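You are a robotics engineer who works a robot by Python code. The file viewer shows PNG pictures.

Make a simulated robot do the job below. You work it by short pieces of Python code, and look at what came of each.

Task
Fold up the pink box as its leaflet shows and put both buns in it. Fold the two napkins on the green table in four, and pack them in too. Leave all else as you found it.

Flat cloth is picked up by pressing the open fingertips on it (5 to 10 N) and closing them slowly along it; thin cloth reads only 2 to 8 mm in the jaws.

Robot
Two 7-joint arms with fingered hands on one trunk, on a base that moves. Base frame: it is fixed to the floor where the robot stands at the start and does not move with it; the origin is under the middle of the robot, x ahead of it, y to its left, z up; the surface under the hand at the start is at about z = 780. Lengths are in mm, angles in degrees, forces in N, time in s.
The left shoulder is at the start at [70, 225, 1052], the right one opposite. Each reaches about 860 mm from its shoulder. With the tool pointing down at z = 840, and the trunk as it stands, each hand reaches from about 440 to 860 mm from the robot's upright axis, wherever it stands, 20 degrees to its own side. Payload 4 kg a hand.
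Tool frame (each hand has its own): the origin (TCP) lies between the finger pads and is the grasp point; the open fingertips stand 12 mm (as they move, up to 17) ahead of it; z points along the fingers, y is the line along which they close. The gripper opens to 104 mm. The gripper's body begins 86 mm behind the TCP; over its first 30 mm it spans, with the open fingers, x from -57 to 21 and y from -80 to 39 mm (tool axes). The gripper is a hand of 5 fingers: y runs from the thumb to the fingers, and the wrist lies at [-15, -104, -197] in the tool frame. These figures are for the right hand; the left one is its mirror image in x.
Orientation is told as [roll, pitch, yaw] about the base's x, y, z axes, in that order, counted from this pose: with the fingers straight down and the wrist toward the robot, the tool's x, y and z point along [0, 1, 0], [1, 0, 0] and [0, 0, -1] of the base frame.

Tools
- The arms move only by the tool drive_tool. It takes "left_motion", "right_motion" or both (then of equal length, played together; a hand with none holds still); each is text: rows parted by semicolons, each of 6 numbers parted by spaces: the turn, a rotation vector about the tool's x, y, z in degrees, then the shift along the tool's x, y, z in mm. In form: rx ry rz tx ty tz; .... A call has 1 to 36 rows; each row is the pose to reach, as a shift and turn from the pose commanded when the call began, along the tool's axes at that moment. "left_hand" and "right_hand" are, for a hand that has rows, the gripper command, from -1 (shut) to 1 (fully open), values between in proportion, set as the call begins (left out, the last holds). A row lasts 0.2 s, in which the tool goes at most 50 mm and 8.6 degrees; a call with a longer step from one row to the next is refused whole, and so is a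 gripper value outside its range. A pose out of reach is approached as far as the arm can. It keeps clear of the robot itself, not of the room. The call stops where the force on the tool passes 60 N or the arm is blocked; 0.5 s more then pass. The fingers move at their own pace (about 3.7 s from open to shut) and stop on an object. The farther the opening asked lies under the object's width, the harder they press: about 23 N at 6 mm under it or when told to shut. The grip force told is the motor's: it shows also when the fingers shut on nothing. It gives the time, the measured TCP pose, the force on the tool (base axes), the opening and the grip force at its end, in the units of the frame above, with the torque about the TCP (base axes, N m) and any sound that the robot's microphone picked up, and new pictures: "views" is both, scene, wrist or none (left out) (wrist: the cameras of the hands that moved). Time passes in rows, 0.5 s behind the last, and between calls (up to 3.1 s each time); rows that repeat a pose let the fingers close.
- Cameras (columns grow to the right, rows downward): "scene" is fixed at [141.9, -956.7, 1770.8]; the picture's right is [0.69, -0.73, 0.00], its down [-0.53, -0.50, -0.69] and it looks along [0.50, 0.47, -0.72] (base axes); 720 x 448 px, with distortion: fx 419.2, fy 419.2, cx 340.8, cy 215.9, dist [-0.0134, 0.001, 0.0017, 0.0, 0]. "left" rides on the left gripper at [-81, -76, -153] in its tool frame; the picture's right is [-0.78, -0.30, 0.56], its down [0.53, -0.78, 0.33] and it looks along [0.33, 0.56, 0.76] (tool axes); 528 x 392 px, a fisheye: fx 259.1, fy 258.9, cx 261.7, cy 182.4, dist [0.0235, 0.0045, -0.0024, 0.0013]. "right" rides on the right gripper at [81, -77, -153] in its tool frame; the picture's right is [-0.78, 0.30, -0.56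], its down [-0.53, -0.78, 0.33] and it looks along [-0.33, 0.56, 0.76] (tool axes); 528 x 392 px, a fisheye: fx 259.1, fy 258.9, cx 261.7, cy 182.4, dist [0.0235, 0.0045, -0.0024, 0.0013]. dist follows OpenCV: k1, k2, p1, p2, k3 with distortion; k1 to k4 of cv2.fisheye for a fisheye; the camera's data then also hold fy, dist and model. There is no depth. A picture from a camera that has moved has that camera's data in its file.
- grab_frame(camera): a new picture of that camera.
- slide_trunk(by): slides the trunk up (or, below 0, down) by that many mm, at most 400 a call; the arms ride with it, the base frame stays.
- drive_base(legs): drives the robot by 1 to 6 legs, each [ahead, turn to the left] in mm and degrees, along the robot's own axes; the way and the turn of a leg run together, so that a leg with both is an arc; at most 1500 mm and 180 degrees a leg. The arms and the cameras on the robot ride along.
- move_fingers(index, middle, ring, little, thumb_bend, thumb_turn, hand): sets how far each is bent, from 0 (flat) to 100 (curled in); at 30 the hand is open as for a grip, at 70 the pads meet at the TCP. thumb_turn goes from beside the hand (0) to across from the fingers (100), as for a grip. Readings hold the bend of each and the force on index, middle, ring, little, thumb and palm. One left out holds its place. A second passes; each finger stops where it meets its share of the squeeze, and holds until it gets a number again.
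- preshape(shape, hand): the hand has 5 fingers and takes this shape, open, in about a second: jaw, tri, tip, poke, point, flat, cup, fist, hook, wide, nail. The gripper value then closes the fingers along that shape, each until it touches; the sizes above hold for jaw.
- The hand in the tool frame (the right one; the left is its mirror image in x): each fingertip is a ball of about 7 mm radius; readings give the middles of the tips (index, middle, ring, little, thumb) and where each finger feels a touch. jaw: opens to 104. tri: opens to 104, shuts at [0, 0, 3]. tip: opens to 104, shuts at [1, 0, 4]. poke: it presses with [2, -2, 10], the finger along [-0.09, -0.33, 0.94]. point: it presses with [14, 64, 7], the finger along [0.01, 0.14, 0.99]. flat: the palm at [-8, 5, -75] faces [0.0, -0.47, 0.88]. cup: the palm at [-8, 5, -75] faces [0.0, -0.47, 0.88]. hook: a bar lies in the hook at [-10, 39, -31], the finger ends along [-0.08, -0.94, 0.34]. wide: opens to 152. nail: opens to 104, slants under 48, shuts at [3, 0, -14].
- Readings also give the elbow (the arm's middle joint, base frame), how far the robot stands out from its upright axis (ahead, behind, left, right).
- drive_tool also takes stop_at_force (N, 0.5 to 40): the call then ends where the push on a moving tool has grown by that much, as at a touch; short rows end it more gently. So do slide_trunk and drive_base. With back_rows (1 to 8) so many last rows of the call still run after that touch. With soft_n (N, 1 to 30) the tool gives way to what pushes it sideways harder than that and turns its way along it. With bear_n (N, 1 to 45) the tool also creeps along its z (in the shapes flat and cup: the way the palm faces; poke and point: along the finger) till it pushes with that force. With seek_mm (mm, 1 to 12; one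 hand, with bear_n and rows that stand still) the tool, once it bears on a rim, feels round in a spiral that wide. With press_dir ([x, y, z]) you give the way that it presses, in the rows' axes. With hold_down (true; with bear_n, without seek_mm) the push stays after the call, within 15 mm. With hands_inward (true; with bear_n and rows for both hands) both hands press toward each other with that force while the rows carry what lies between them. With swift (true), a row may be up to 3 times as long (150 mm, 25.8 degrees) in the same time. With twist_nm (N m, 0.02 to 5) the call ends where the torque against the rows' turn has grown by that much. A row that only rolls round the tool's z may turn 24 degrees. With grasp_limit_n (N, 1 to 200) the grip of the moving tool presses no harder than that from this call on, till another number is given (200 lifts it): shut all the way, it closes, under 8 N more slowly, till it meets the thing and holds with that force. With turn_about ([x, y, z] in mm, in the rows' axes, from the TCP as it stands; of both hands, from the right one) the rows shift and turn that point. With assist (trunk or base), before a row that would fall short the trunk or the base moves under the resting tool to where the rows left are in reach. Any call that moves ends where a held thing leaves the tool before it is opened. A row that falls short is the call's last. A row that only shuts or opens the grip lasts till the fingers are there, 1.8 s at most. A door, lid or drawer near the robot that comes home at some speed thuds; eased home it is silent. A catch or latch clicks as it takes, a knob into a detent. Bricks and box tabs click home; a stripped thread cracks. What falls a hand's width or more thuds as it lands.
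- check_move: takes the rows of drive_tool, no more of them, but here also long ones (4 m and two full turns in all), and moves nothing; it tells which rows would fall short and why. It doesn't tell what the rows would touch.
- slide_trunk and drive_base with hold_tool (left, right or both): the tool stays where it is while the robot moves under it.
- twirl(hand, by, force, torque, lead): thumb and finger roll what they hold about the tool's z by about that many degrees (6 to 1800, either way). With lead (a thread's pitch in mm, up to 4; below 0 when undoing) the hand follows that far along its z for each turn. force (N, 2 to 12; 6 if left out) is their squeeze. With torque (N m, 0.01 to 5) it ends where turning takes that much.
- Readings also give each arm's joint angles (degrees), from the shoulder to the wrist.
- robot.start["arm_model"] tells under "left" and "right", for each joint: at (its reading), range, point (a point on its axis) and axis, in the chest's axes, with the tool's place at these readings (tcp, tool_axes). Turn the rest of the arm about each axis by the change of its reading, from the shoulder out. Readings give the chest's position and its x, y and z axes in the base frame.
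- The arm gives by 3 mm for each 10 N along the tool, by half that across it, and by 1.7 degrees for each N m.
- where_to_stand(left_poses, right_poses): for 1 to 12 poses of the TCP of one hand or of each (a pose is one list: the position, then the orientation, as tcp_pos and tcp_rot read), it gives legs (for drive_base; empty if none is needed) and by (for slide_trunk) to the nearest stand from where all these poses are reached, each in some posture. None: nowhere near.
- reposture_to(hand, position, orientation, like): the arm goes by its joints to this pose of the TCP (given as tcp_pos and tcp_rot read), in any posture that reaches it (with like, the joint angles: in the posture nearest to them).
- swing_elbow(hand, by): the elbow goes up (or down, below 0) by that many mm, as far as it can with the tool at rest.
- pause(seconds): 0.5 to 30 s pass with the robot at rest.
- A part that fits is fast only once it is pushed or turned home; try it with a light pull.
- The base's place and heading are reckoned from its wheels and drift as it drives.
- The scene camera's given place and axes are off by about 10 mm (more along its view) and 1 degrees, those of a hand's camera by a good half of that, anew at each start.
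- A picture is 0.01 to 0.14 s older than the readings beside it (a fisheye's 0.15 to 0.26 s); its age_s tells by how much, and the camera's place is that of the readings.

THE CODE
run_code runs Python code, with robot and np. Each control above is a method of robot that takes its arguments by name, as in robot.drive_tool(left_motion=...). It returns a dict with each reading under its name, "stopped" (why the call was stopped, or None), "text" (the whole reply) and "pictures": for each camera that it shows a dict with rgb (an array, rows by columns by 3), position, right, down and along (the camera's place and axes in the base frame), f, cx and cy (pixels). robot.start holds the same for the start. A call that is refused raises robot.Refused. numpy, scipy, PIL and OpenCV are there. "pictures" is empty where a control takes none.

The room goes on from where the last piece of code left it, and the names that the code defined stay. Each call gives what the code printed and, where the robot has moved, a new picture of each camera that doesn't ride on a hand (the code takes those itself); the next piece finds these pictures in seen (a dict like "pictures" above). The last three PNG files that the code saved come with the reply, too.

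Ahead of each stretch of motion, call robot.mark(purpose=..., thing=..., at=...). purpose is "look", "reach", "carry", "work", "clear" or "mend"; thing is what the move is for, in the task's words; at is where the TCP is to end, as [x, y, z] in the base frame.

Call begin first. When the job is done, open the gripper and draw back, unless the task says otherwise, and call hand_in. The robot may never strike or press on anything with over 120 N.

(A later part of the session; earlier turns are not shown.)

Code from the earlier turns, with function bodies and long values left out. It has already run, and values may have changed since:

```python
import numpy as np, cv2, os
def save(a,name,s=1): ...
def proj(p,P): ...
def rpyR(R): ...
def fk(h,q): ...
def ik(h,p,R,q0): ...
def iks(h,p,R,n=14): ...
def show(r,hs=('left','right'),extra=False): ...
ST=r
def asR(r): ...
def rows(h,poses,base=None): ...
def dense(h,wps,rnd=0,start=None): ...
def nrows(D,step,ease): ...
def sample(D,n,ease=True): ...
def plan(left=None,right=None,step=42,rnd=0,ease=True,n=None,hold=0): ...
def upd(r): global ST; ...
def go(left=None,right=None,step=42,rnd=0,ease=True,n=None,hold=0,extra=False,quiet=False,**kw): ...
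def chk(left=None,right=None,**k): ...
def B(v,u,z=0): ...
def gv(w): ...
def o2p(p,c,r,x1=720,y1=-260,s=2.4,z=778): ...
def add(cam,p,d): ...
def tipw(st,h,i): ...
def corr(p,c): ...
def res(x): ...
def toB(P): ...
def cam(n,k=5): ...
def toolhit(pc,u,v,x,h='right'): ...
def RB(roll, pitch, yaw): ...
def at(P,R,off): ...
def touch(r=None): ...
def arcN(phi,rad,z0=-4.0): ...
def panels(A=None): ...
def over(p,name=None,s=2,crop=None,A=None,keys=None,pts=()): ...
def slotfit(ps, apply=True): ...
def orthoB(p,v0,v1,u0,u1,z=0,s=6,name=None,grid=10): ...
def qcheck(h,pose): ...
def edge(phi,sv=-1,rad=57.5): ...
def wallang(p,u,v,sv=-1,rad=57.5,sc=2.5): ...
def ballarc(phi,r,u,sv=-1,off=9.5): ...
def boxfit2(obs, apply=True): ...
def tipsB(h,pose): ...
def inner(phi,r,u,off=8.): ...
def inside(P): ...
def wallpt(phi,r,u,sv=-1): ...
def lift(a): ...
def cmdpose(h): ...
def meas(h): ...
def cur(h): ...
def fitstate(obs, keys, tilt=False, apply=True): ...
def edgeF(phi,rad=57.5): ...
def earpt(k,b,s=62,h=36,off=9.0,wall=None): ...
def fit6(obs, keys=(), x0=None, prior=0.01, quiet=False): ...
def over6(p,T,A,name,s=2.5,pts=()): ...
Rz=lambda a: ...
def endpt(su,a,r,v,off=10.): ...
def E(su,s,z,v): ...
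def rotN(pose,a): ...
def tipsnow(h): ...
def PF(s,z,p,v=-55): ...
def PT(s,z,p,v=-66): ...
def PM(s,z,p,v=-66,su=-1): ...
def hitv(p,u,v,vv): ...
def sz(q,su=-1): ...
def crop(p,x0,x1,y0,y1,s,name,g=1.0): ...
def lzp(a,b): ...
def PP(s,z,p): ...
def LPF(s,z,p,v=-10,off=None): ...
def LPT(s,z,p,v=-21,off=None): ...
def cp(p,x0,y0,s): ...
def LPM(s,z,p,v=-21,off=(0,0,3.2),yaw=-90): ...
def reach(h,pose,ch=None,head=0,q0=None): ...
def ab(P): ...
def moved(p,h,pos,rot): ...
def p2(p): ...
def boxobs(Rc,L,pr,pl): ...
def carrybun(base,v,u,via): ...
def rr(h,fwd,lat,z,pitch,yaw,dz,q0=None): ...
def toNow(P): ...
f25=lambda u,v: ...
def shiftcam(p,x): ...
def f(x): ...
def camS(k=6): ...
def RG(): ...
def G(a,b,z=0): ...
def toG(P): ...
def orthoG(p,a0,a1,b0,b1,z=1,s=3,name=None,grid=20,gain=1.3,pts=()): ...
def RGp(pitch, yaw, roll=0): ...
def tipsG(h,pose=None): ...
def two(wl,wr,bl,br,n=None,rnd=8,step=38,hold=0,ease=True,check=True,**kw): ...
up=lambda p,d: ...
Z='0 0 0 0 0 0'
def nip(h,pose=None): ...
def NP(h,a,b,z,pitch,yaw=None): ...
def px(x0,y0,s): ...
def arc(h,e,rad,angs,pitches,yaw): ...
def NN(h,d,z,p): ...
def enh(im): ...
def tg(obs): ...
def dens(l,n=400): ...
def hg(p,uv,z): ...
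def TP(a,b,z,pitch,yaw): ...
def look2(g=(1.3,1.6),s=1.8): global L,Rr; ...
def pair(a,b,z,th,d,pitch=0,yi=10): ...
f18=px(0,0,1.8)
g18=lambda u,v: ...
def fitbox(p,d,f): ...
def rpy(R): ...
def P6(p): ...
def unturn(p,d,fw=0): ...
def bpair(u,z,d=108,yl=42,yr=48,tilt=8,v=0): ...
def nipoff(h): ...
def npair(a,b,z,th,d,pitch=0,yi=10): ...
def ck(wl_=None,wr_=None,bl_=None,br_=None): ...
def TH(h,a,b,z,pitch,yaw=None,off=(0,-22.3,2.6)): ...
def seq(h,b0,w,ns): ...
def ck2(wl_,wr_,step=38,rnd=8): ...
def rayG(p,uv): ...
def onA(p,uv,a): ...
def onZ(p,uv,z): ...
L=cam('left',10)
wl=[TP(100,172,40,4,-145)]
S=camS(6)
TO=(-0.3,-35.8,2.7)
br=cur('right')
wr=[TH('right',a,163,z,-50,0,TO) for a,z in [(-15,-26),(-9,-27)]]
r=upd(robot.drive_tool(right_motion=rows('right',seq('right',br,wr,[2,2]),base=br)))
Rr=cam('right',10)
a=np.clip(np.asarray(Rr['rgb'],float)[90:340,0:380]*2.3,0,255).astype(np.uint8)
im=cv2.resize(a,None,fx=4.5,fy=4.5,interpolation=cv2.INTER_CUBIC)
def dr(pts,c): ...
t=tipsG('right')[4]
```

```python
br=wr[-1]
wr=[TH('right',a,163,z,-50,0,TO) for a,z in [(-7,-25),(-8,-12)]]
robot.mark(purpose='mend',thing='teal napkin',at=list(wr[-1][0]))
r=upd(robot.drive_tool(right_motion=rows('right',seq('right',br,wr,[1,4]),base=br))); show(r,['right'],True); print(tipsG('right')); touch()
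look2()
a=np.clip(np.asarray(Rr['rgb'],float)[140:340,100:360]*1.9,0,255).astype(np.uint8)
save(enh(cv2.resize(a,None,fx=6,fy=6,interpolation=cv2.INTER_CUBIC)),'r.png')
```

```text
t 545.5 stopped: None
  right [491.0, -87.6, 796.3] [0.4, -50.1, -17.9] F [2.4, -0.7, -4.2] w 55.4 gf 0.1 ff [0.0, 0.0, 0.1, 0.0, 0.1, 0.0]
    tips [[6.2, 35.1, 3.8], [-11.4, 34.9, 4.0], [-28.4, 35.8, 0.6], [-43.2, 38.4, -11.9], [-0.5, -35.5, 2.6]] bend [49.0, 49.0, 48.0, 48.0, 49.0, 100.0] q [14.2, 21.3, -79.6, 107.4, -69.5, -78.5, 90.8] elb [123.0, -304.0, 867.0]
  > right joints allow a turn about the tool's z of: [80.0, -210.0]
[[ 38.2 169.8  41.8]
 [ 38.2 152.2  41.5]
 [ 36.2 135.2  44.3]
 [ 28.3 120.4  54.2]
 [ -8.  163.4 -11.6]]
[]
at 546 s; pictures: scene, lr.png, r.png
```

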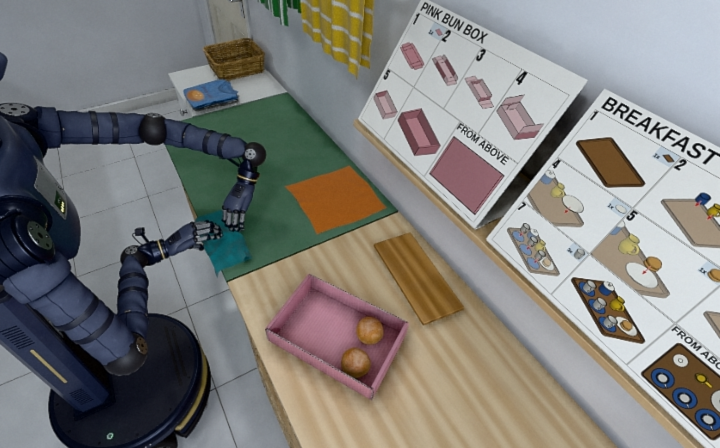

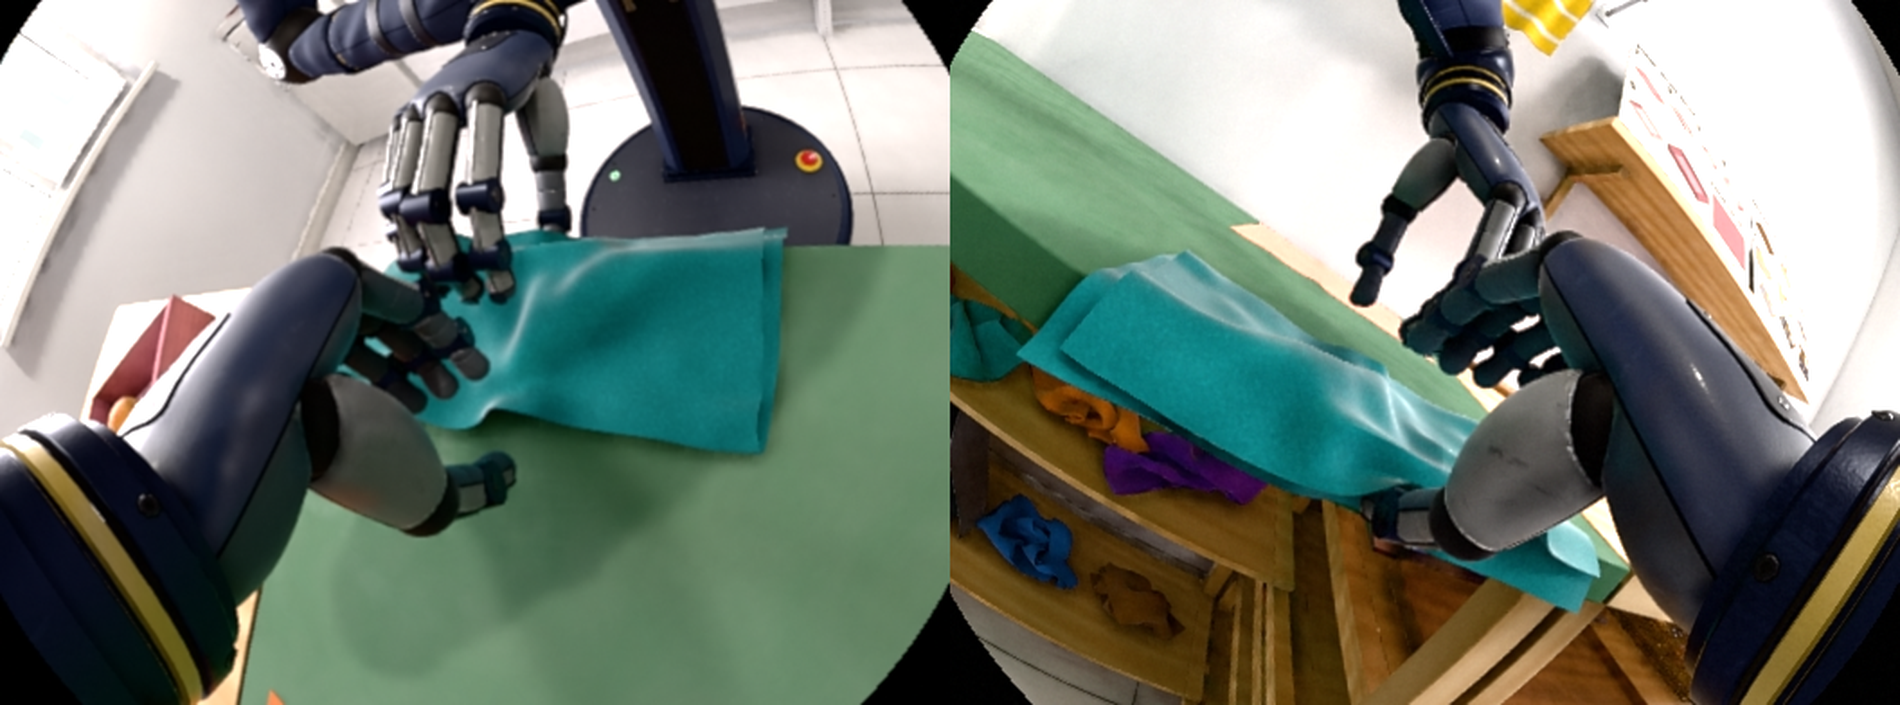

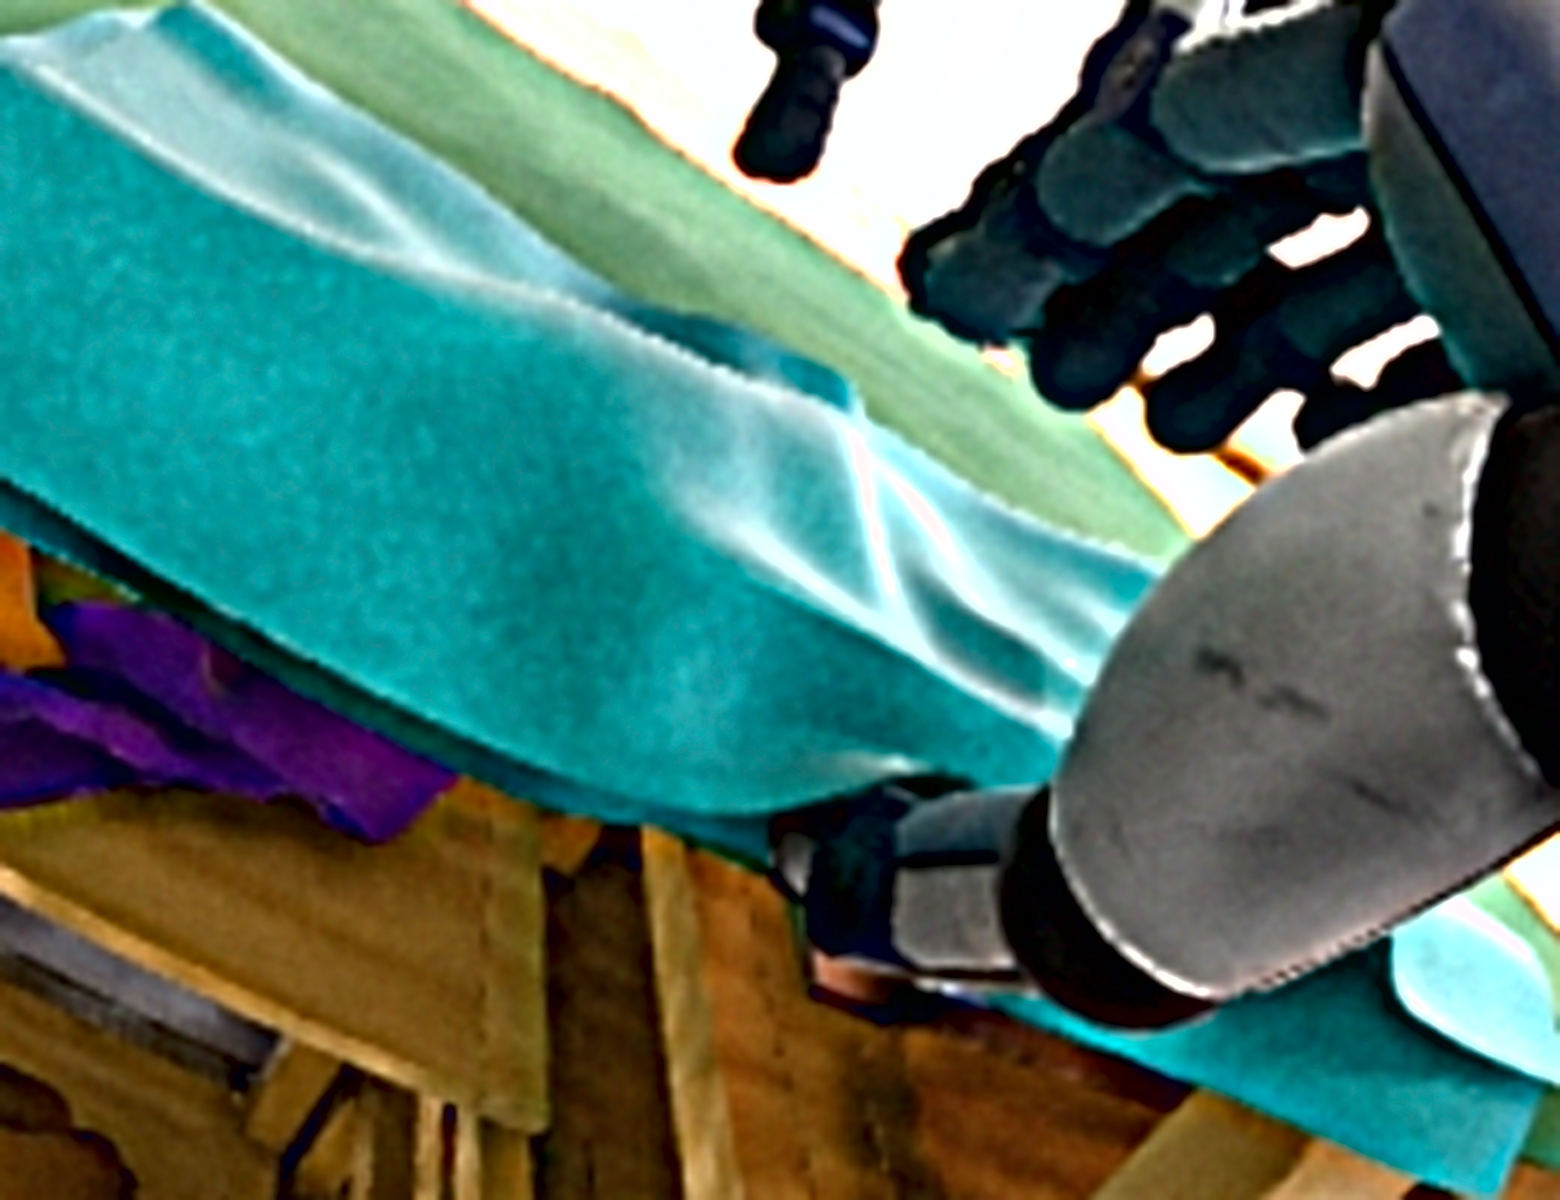

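```python
fr=px(100,140,6)
for q in [(450,775),(560,810),(660,828),(770,875),(1000,1000),(1130,1045)]:
    print(q,[onA(Rr,fr(*q),a)[1:].tolist() for a in (0,-4)])
print('table edge from left cam (z=0, 2.5)',[ (hg(L,f18(*q),0),hg(L,f18(*q),2.5)) for q in [(800,245),(900,246)]])
print('from right cam',[onA(Rr,g18(*q),0) for q in [(975,215),(1070,283),(1625,568)]])
print(ST['right_wrist_force'],[l for l in ST['text'].split('\n') if 'right_wrist_t' in l])
```

```text
(450, 775) [[201.9, -33.9], [203.0, -31.5]]
(560, 810) [[189.0, -31.6], [190.4, -29.2]]
(660, 828) [[177.8, -28.0], [179.6, -25.7]]
(770, 875) [[162.9, -27.5], [165.0, -25.3]]
(1000, 1000) [[124.8, -31.3], [127.9, -29.0]]
(1130, 1045) [[102.2, -30.7], [105.9, -28.4]]
table edge from left cam (z=0, 2.5) [([-0.3, 299.7], [1.2, 299.5]), ([0.7, 348.1], [2.2, 347.3])]
from right cam [array([  0. , 344. ,  -7.6]), array([  0. , 297. ,  -6.5]), array([ 0. ,  3.9, -1. ])]
[2.4, -0.7, -4.2] []
at 546 s; pictures: none, as the robot has not moved
```

```python
br=wr[-1]
wr=[TH('right',a,163,z,-50,0,TO) for a,z in [(-10,-20),(-7.5,-21)]]
robot.mark(purpose='mend',thing='teal napkin',at=list(wr[-1][0]))
r=upd(robot.drive_tool(right_motion=rows('right',seq('right',br,wr,[2,1]),base=br))); show(r,['right'])
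pd=[float(x) for x in wr[-1][1].T@RG()@np.array([1.,0,0])]
r=upd(robot.drive_tool(right_motion='; '.join([Z]*4),bear_n=5,press_dir=pd)); show(r,['right'],True); print(tipsG('right')); touch()
look2()
a=np.clip(np.asarray(Rr['rgb'],float)[140:340,100:360]*1.9,0,255).astype(np.uint8)
save(enh(cv2.resize(a,None,fx=6,fy=6,interpolation=cv2.INTER_CUBIC)),'r.png')
```

```text
t 546.8 stopped: None
  right [491.2, -88.1, 786.7] [0.4, -50.2, -17.9] F [0.4, 0.3, 0.5] w 55.8 gf 0.2 ff [0.0, 0.0, 0.0, 0.0, 0.0, 0.1]
  > right joints allow a turn about the tool's z of: [80.0, -200.0]
t 548.1 stopped: None
  right [492.4, -88.0, 788.0] [0.5, -49.8, -17.9] F [-5.1, 2.0, 1.7] w 58.1 gf 0.1 ff [0.0, 0.1, 0.1, 0.0, 0.0, 0.1]
    tips [[6.2, 35.1, 3.8], [-11.4, 34.9, 4.0], [-28.4, 35.8, 0.6], [-43.2, 38.4, -11.9], [0.2, -37.6, 2.7]] bend [49.0, 49.0, 48.0, 48.0, 46.0, 100.0] q [14.1, 21.1, -79.5, 105.8, -69.5, -77.8, 92.0] elb [122.0, -302.1, 867.0]
  > right joints allow a turn about the tool's z of: [80.0, -200.0]
[[ 39.8 169.9  33.4]
 [ 39.8 152.3  33. ]
 [ 37.9 135.3  35.8]
 [ 30.  120.4  45.8]
 [ -8.  164.1 -21.5]]
[]
at 548 s; pictures: scene, lr.png, r.png
```

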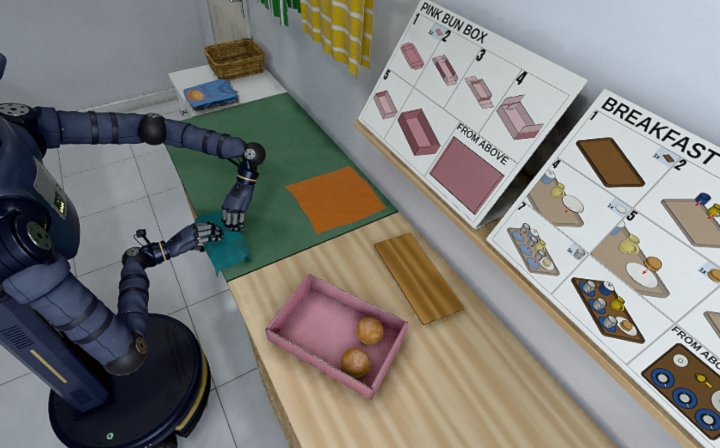

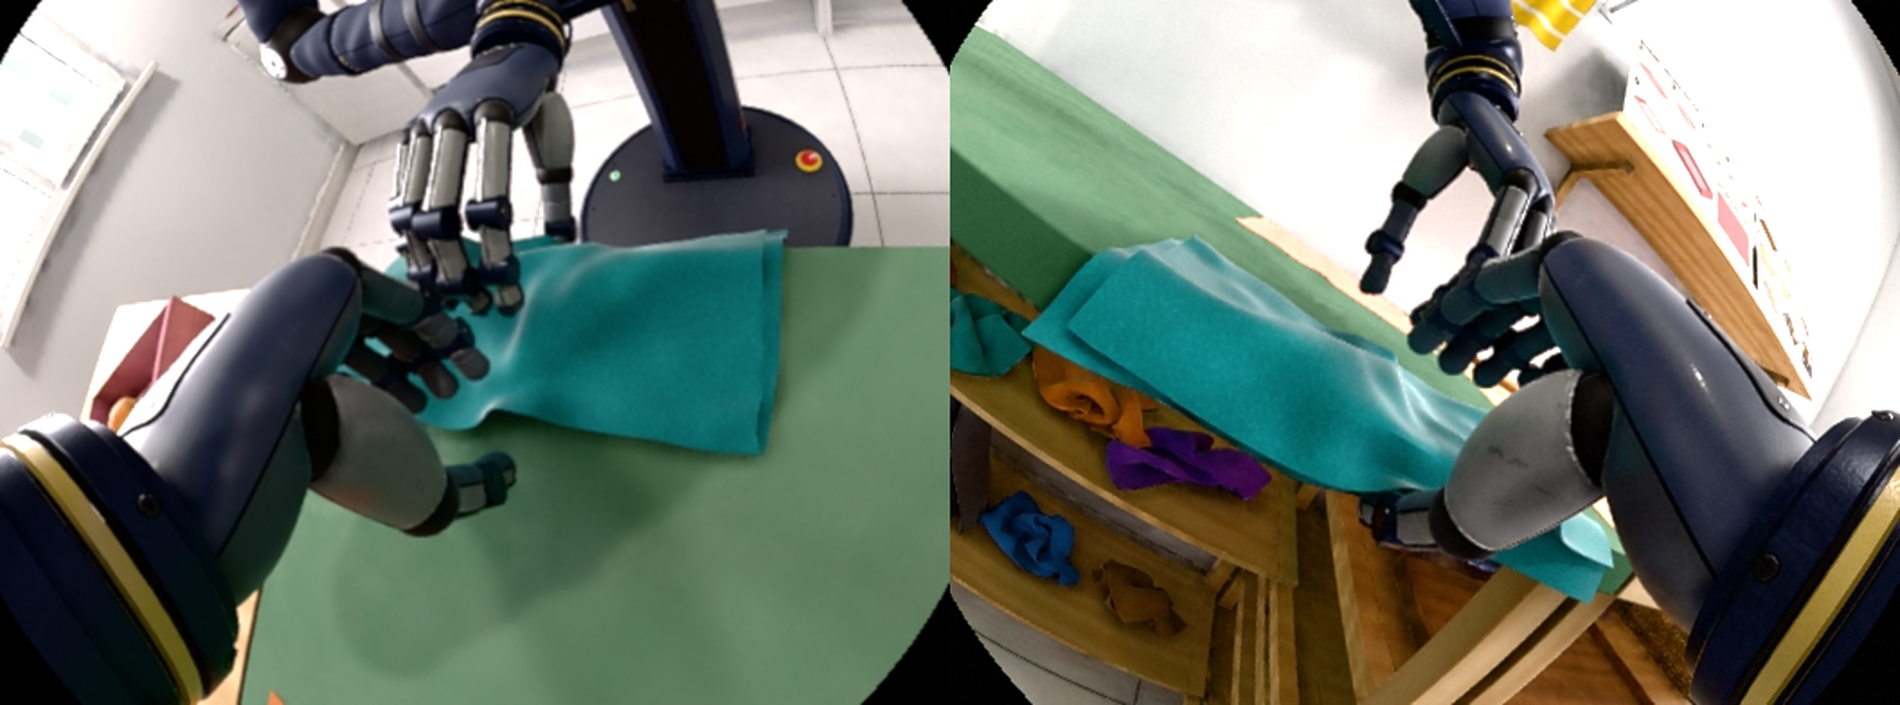

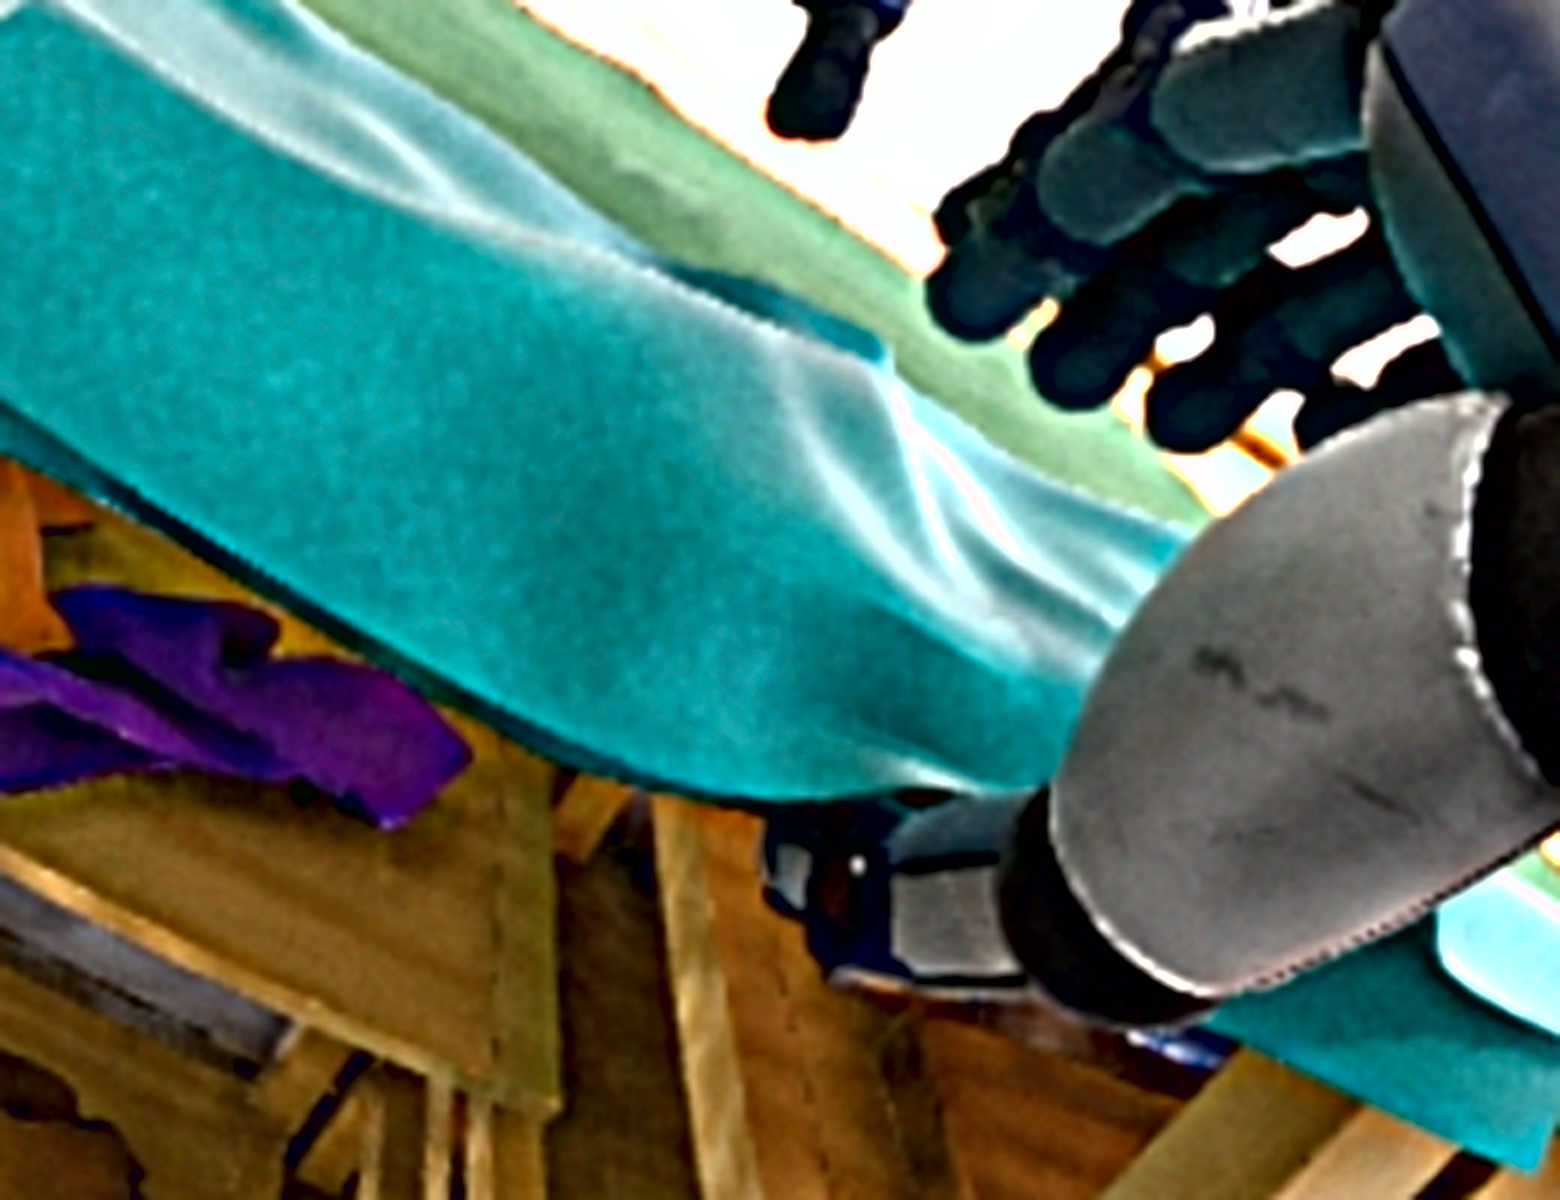

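```python
br=cur('right'); print(toG(br[0]+br[1]@np.array(TO)))
wr=[up(br,19)]
robot.mark(purpose='work',thing='teal napkin',at=list(wr[-1][0]))
r=upd(robot.drive_tool(right_motion=rows('right',seq('right',br,wr,[5]),base=br))); show(r,['right'],True); print(tipsG('right')); touch()
look2()
a=np.clip(np.asarray(Rr['rgb'],float)[140:340,100:360]*1.9,0,255).astype(np.uint8)
save(enh(cv2.resize(a,None,fx=6,fy=6,interpolation=cv2.INTER_CUBIC)),'r.png')
S=camS(6); crop(S,175,275,195,285,11,'s.png',1.5)
```

```text
[ -3.40806105 162.95331019 -21.74915039]
t 549.5 stopped: None
  right [493.7, -88.2, 804.1] [0.0, -49.8, -17.4] F [-3.2, 2.4, -5.1] w 56.4 gf 0.1 ff [0.0, 0.0, 0.0, 0.1, 0.8, 0.1]
    tips [[6.2, 35.1, 3.8], [-11.4, 34.9, 4.0], [-28.4, 35.8, 0.6], [-43.2, 38.4, -11.9], [-0.1, -38.2, 3.1]] bend [49.0, 49.0, 48.0, 48.0, 48.0, 100.0] q [14.3, 21.3, -78.7, 108.8, -68.5, -78.1, 88.7] elb [123.0, -304.0, 868.0]
  > right joints allow a turn about the tool's z of: [70.0, -210.0]
[[ 41.1 170.3  49.5]
 [ 41.2 152.7  49.2]
 [ 39.2 135.7  52.1]
 [ 31.4 120.8  62.1]
 [ -6.7 163.8  -6.1]]
['right_touch: [-, -, -, -, [-0.4, -33.0, 8.3]]']
at 550 s; pictures: scene, lr.png, r.png, s.png
```

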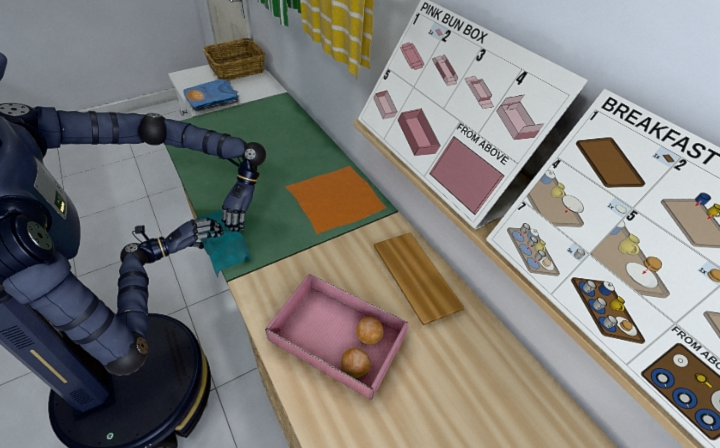

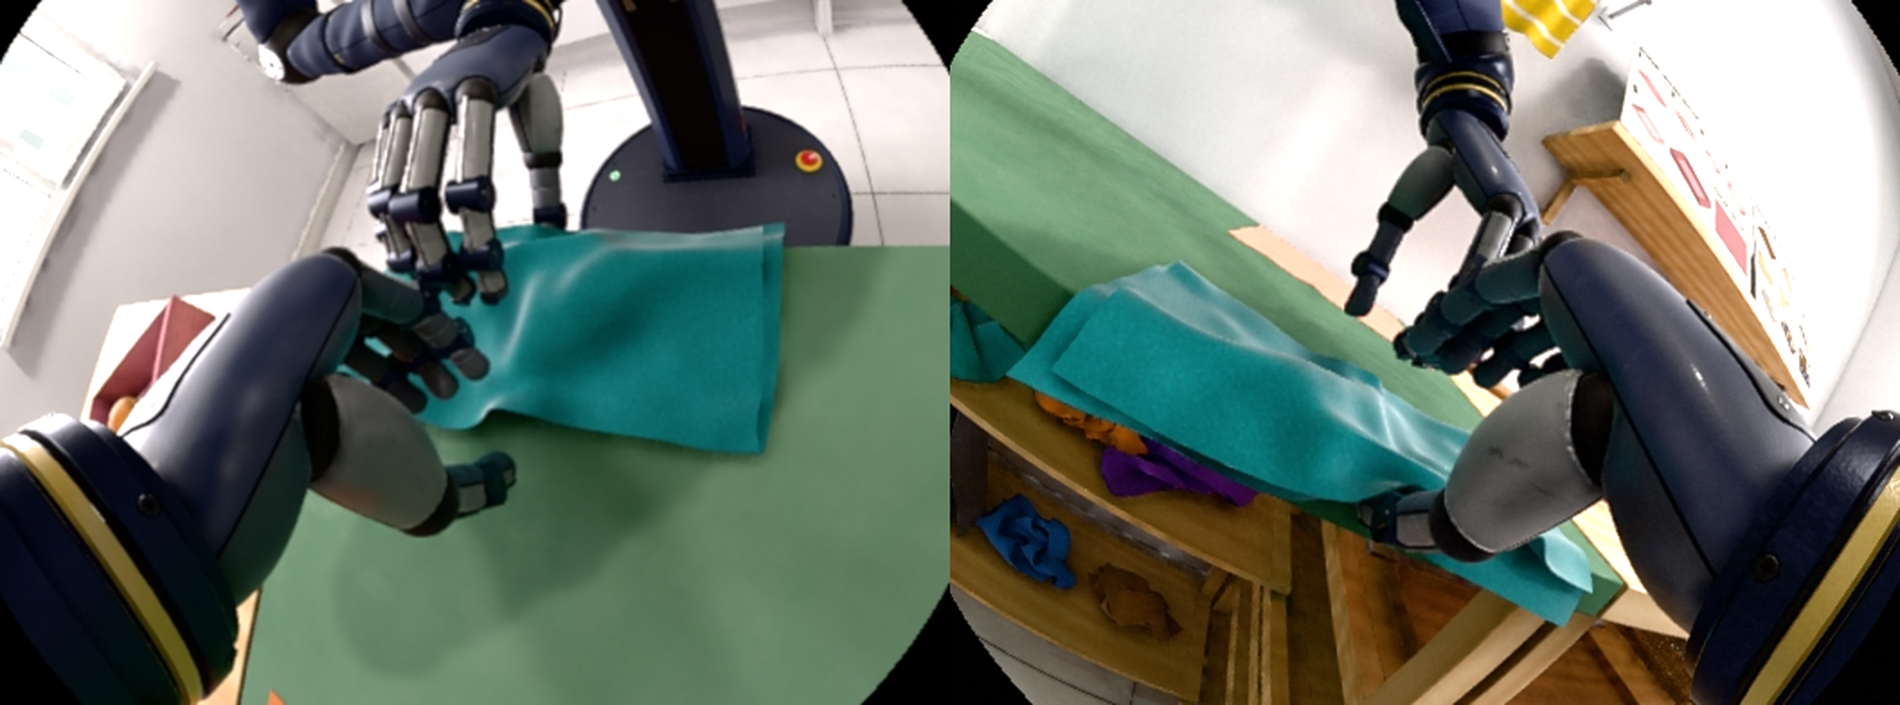

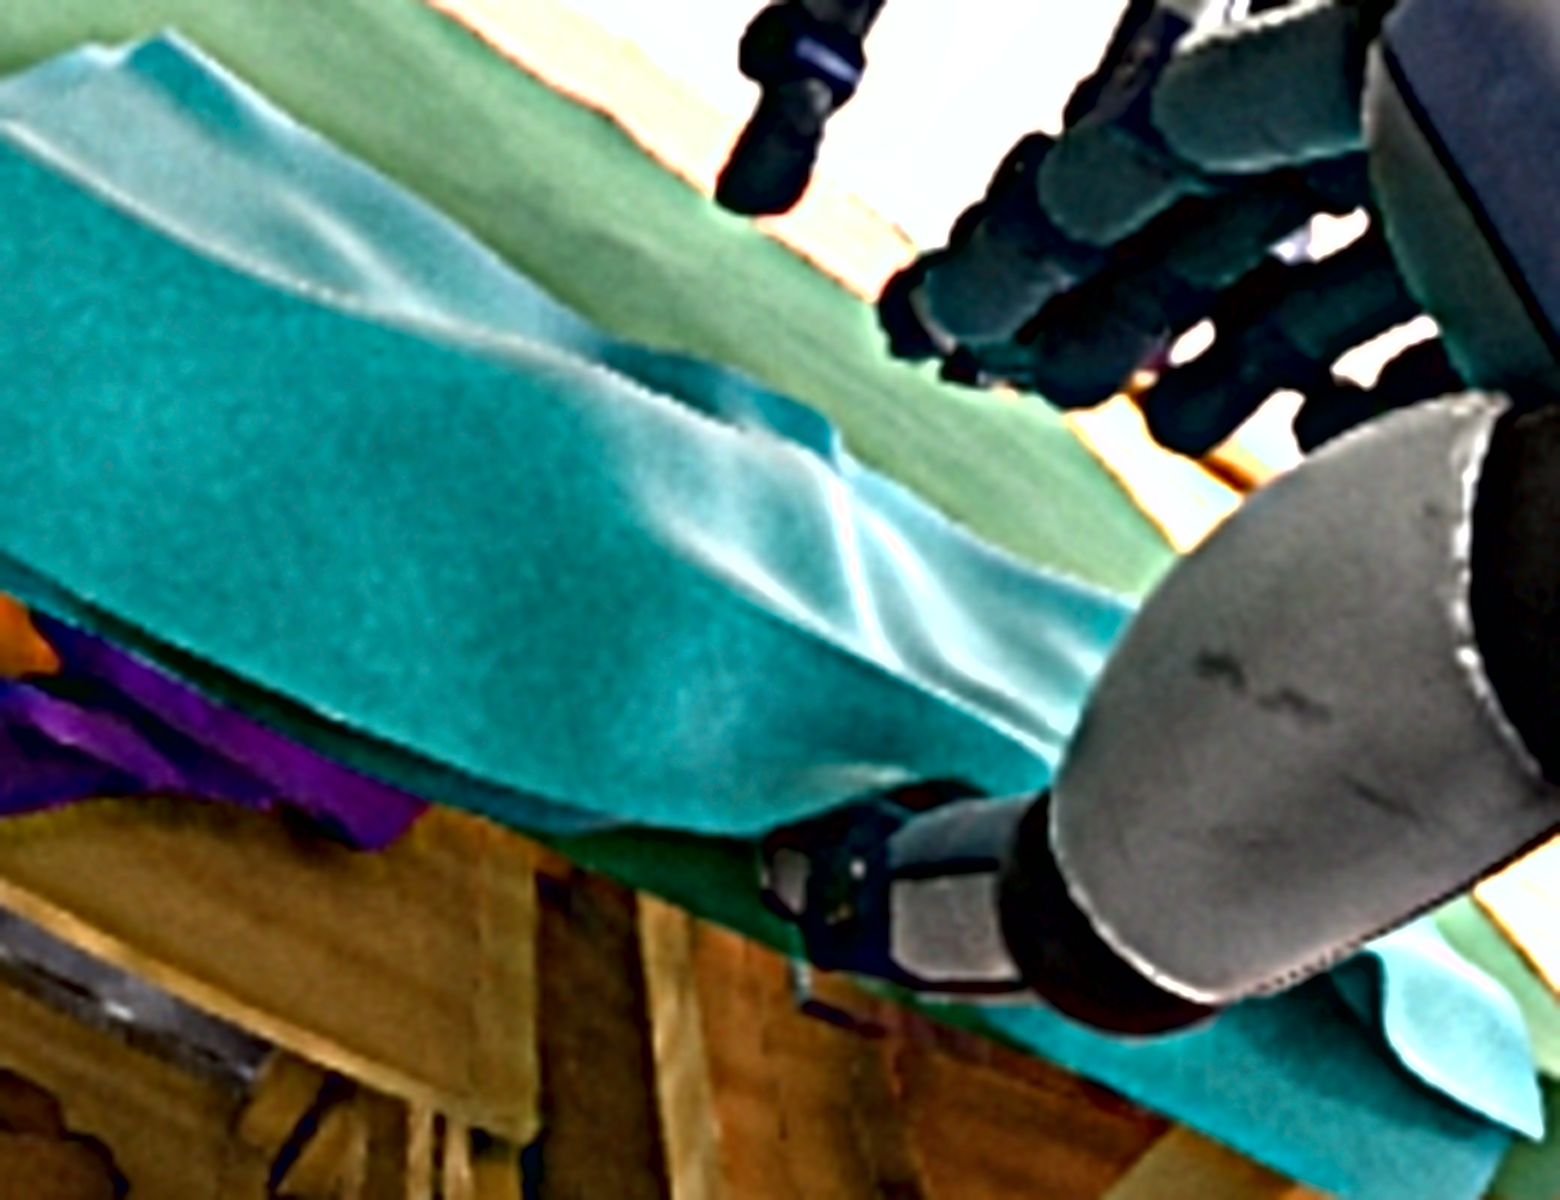

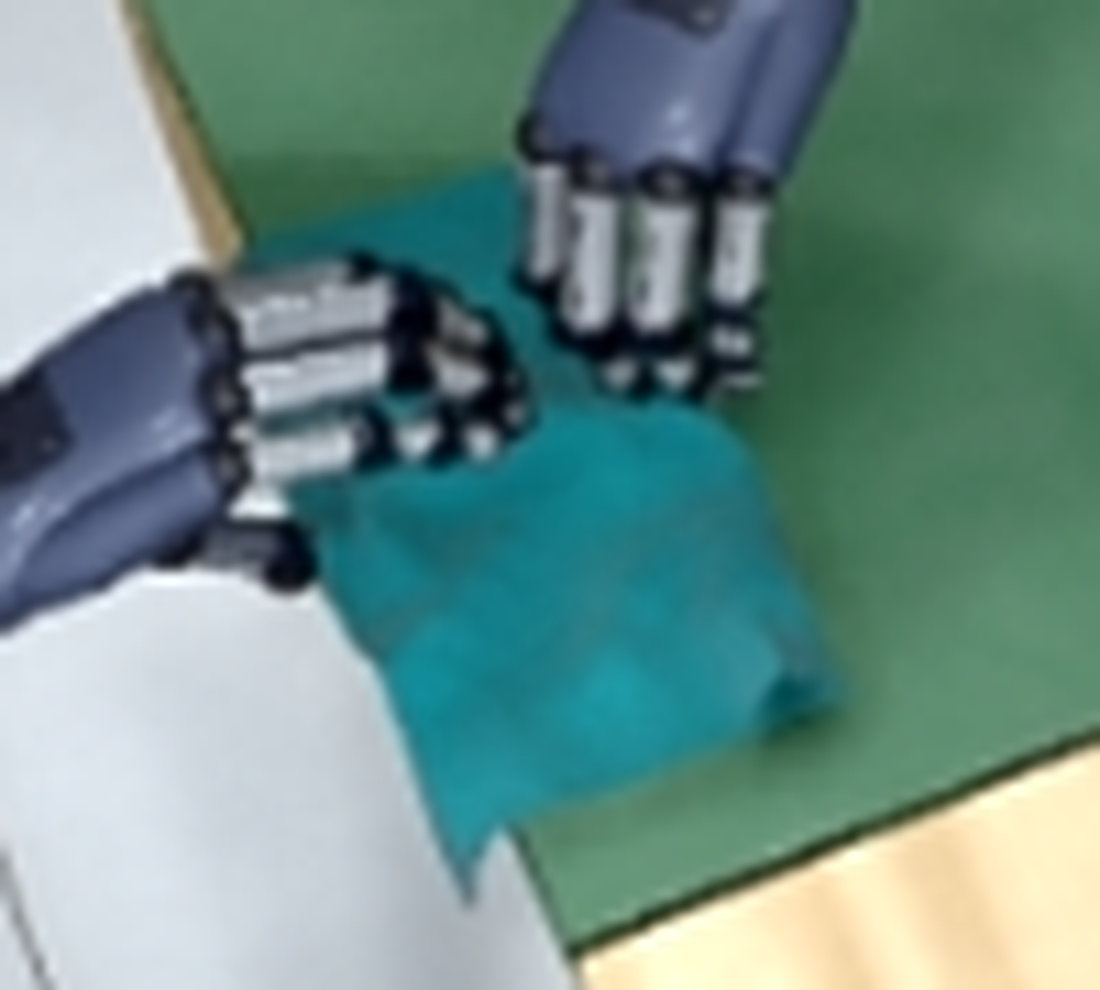

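```python
br=wr[-1]
P=[TH('right',-7,163,1,-44,0,(-0.3,-31,2.7))]
for i,y in enumerate(np.linspace(-28.5,-7,8)):
    P.append(TH('right',-9,163,3.5,[-39,-36][i] if i<2 else -35,0,(-0.3,y,2.7)))
P+= [P[-1]]*3; wr=[P[-1]]
robot.mark(purpose='work',thing='teal napkin',at=list(wr[-1][0]))
r=upd(robot.drive_tool(right_motion=rows('right',P,base=br),right_hand=-1,grasp_limit_n=13)); show(r,['right'],True); print(tipsG('right')); touch()
look2()
a=np.clip(np.asarray(Rr['rgb'],float)[140:340,100:360]*1.9,0,255).astype(np.uint8)
save(enh(cv2.resize(a,None,fx=6,fy=6,interpolation=cv2.INTER_CUBIC)),'r.png')
S=camS(6); crop(S,175,275,195,285,11,'s.png',1.5)
```

```text
t 552.4 stopped: None
  right [474.3, -82.2, 790.8] [-0.3, -35.6, -17.5] F [1.0, 1.0, 1.5] w 0.0 gf 0.1 ff [0.0, 0.0, 0.0, 0.0, 0.1, 0.1]
    tips [[6.0, -4.3, 1.9], [-11.4, 2.4, 4.8], [-27.5, -0.7, 0.6], [-43.1, 2.4, -11.9], [0.0, -16.7, 2.6]] bend [72.0, 71.0, 72.0, 72.0, 64.0, 100.0] q [12.7, 20.7, -75.2, 115.6, -53.0, -80.6, 77.9] elb [118.0, -299.0, 865.0]
  > right joints allow a turn about the tool's z of: [70.0, -230.0]
[[ -7.1 169.8   7.7]
 [ -0.  152.4   9.3]
 [ -5.  136.3  11. ]
 [ -9.8 120.8  23.1]
 [-16.8 163.8  -0. ]]
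[]
at 554 s; pictures: scene, lr.png, r.png, s.png
```

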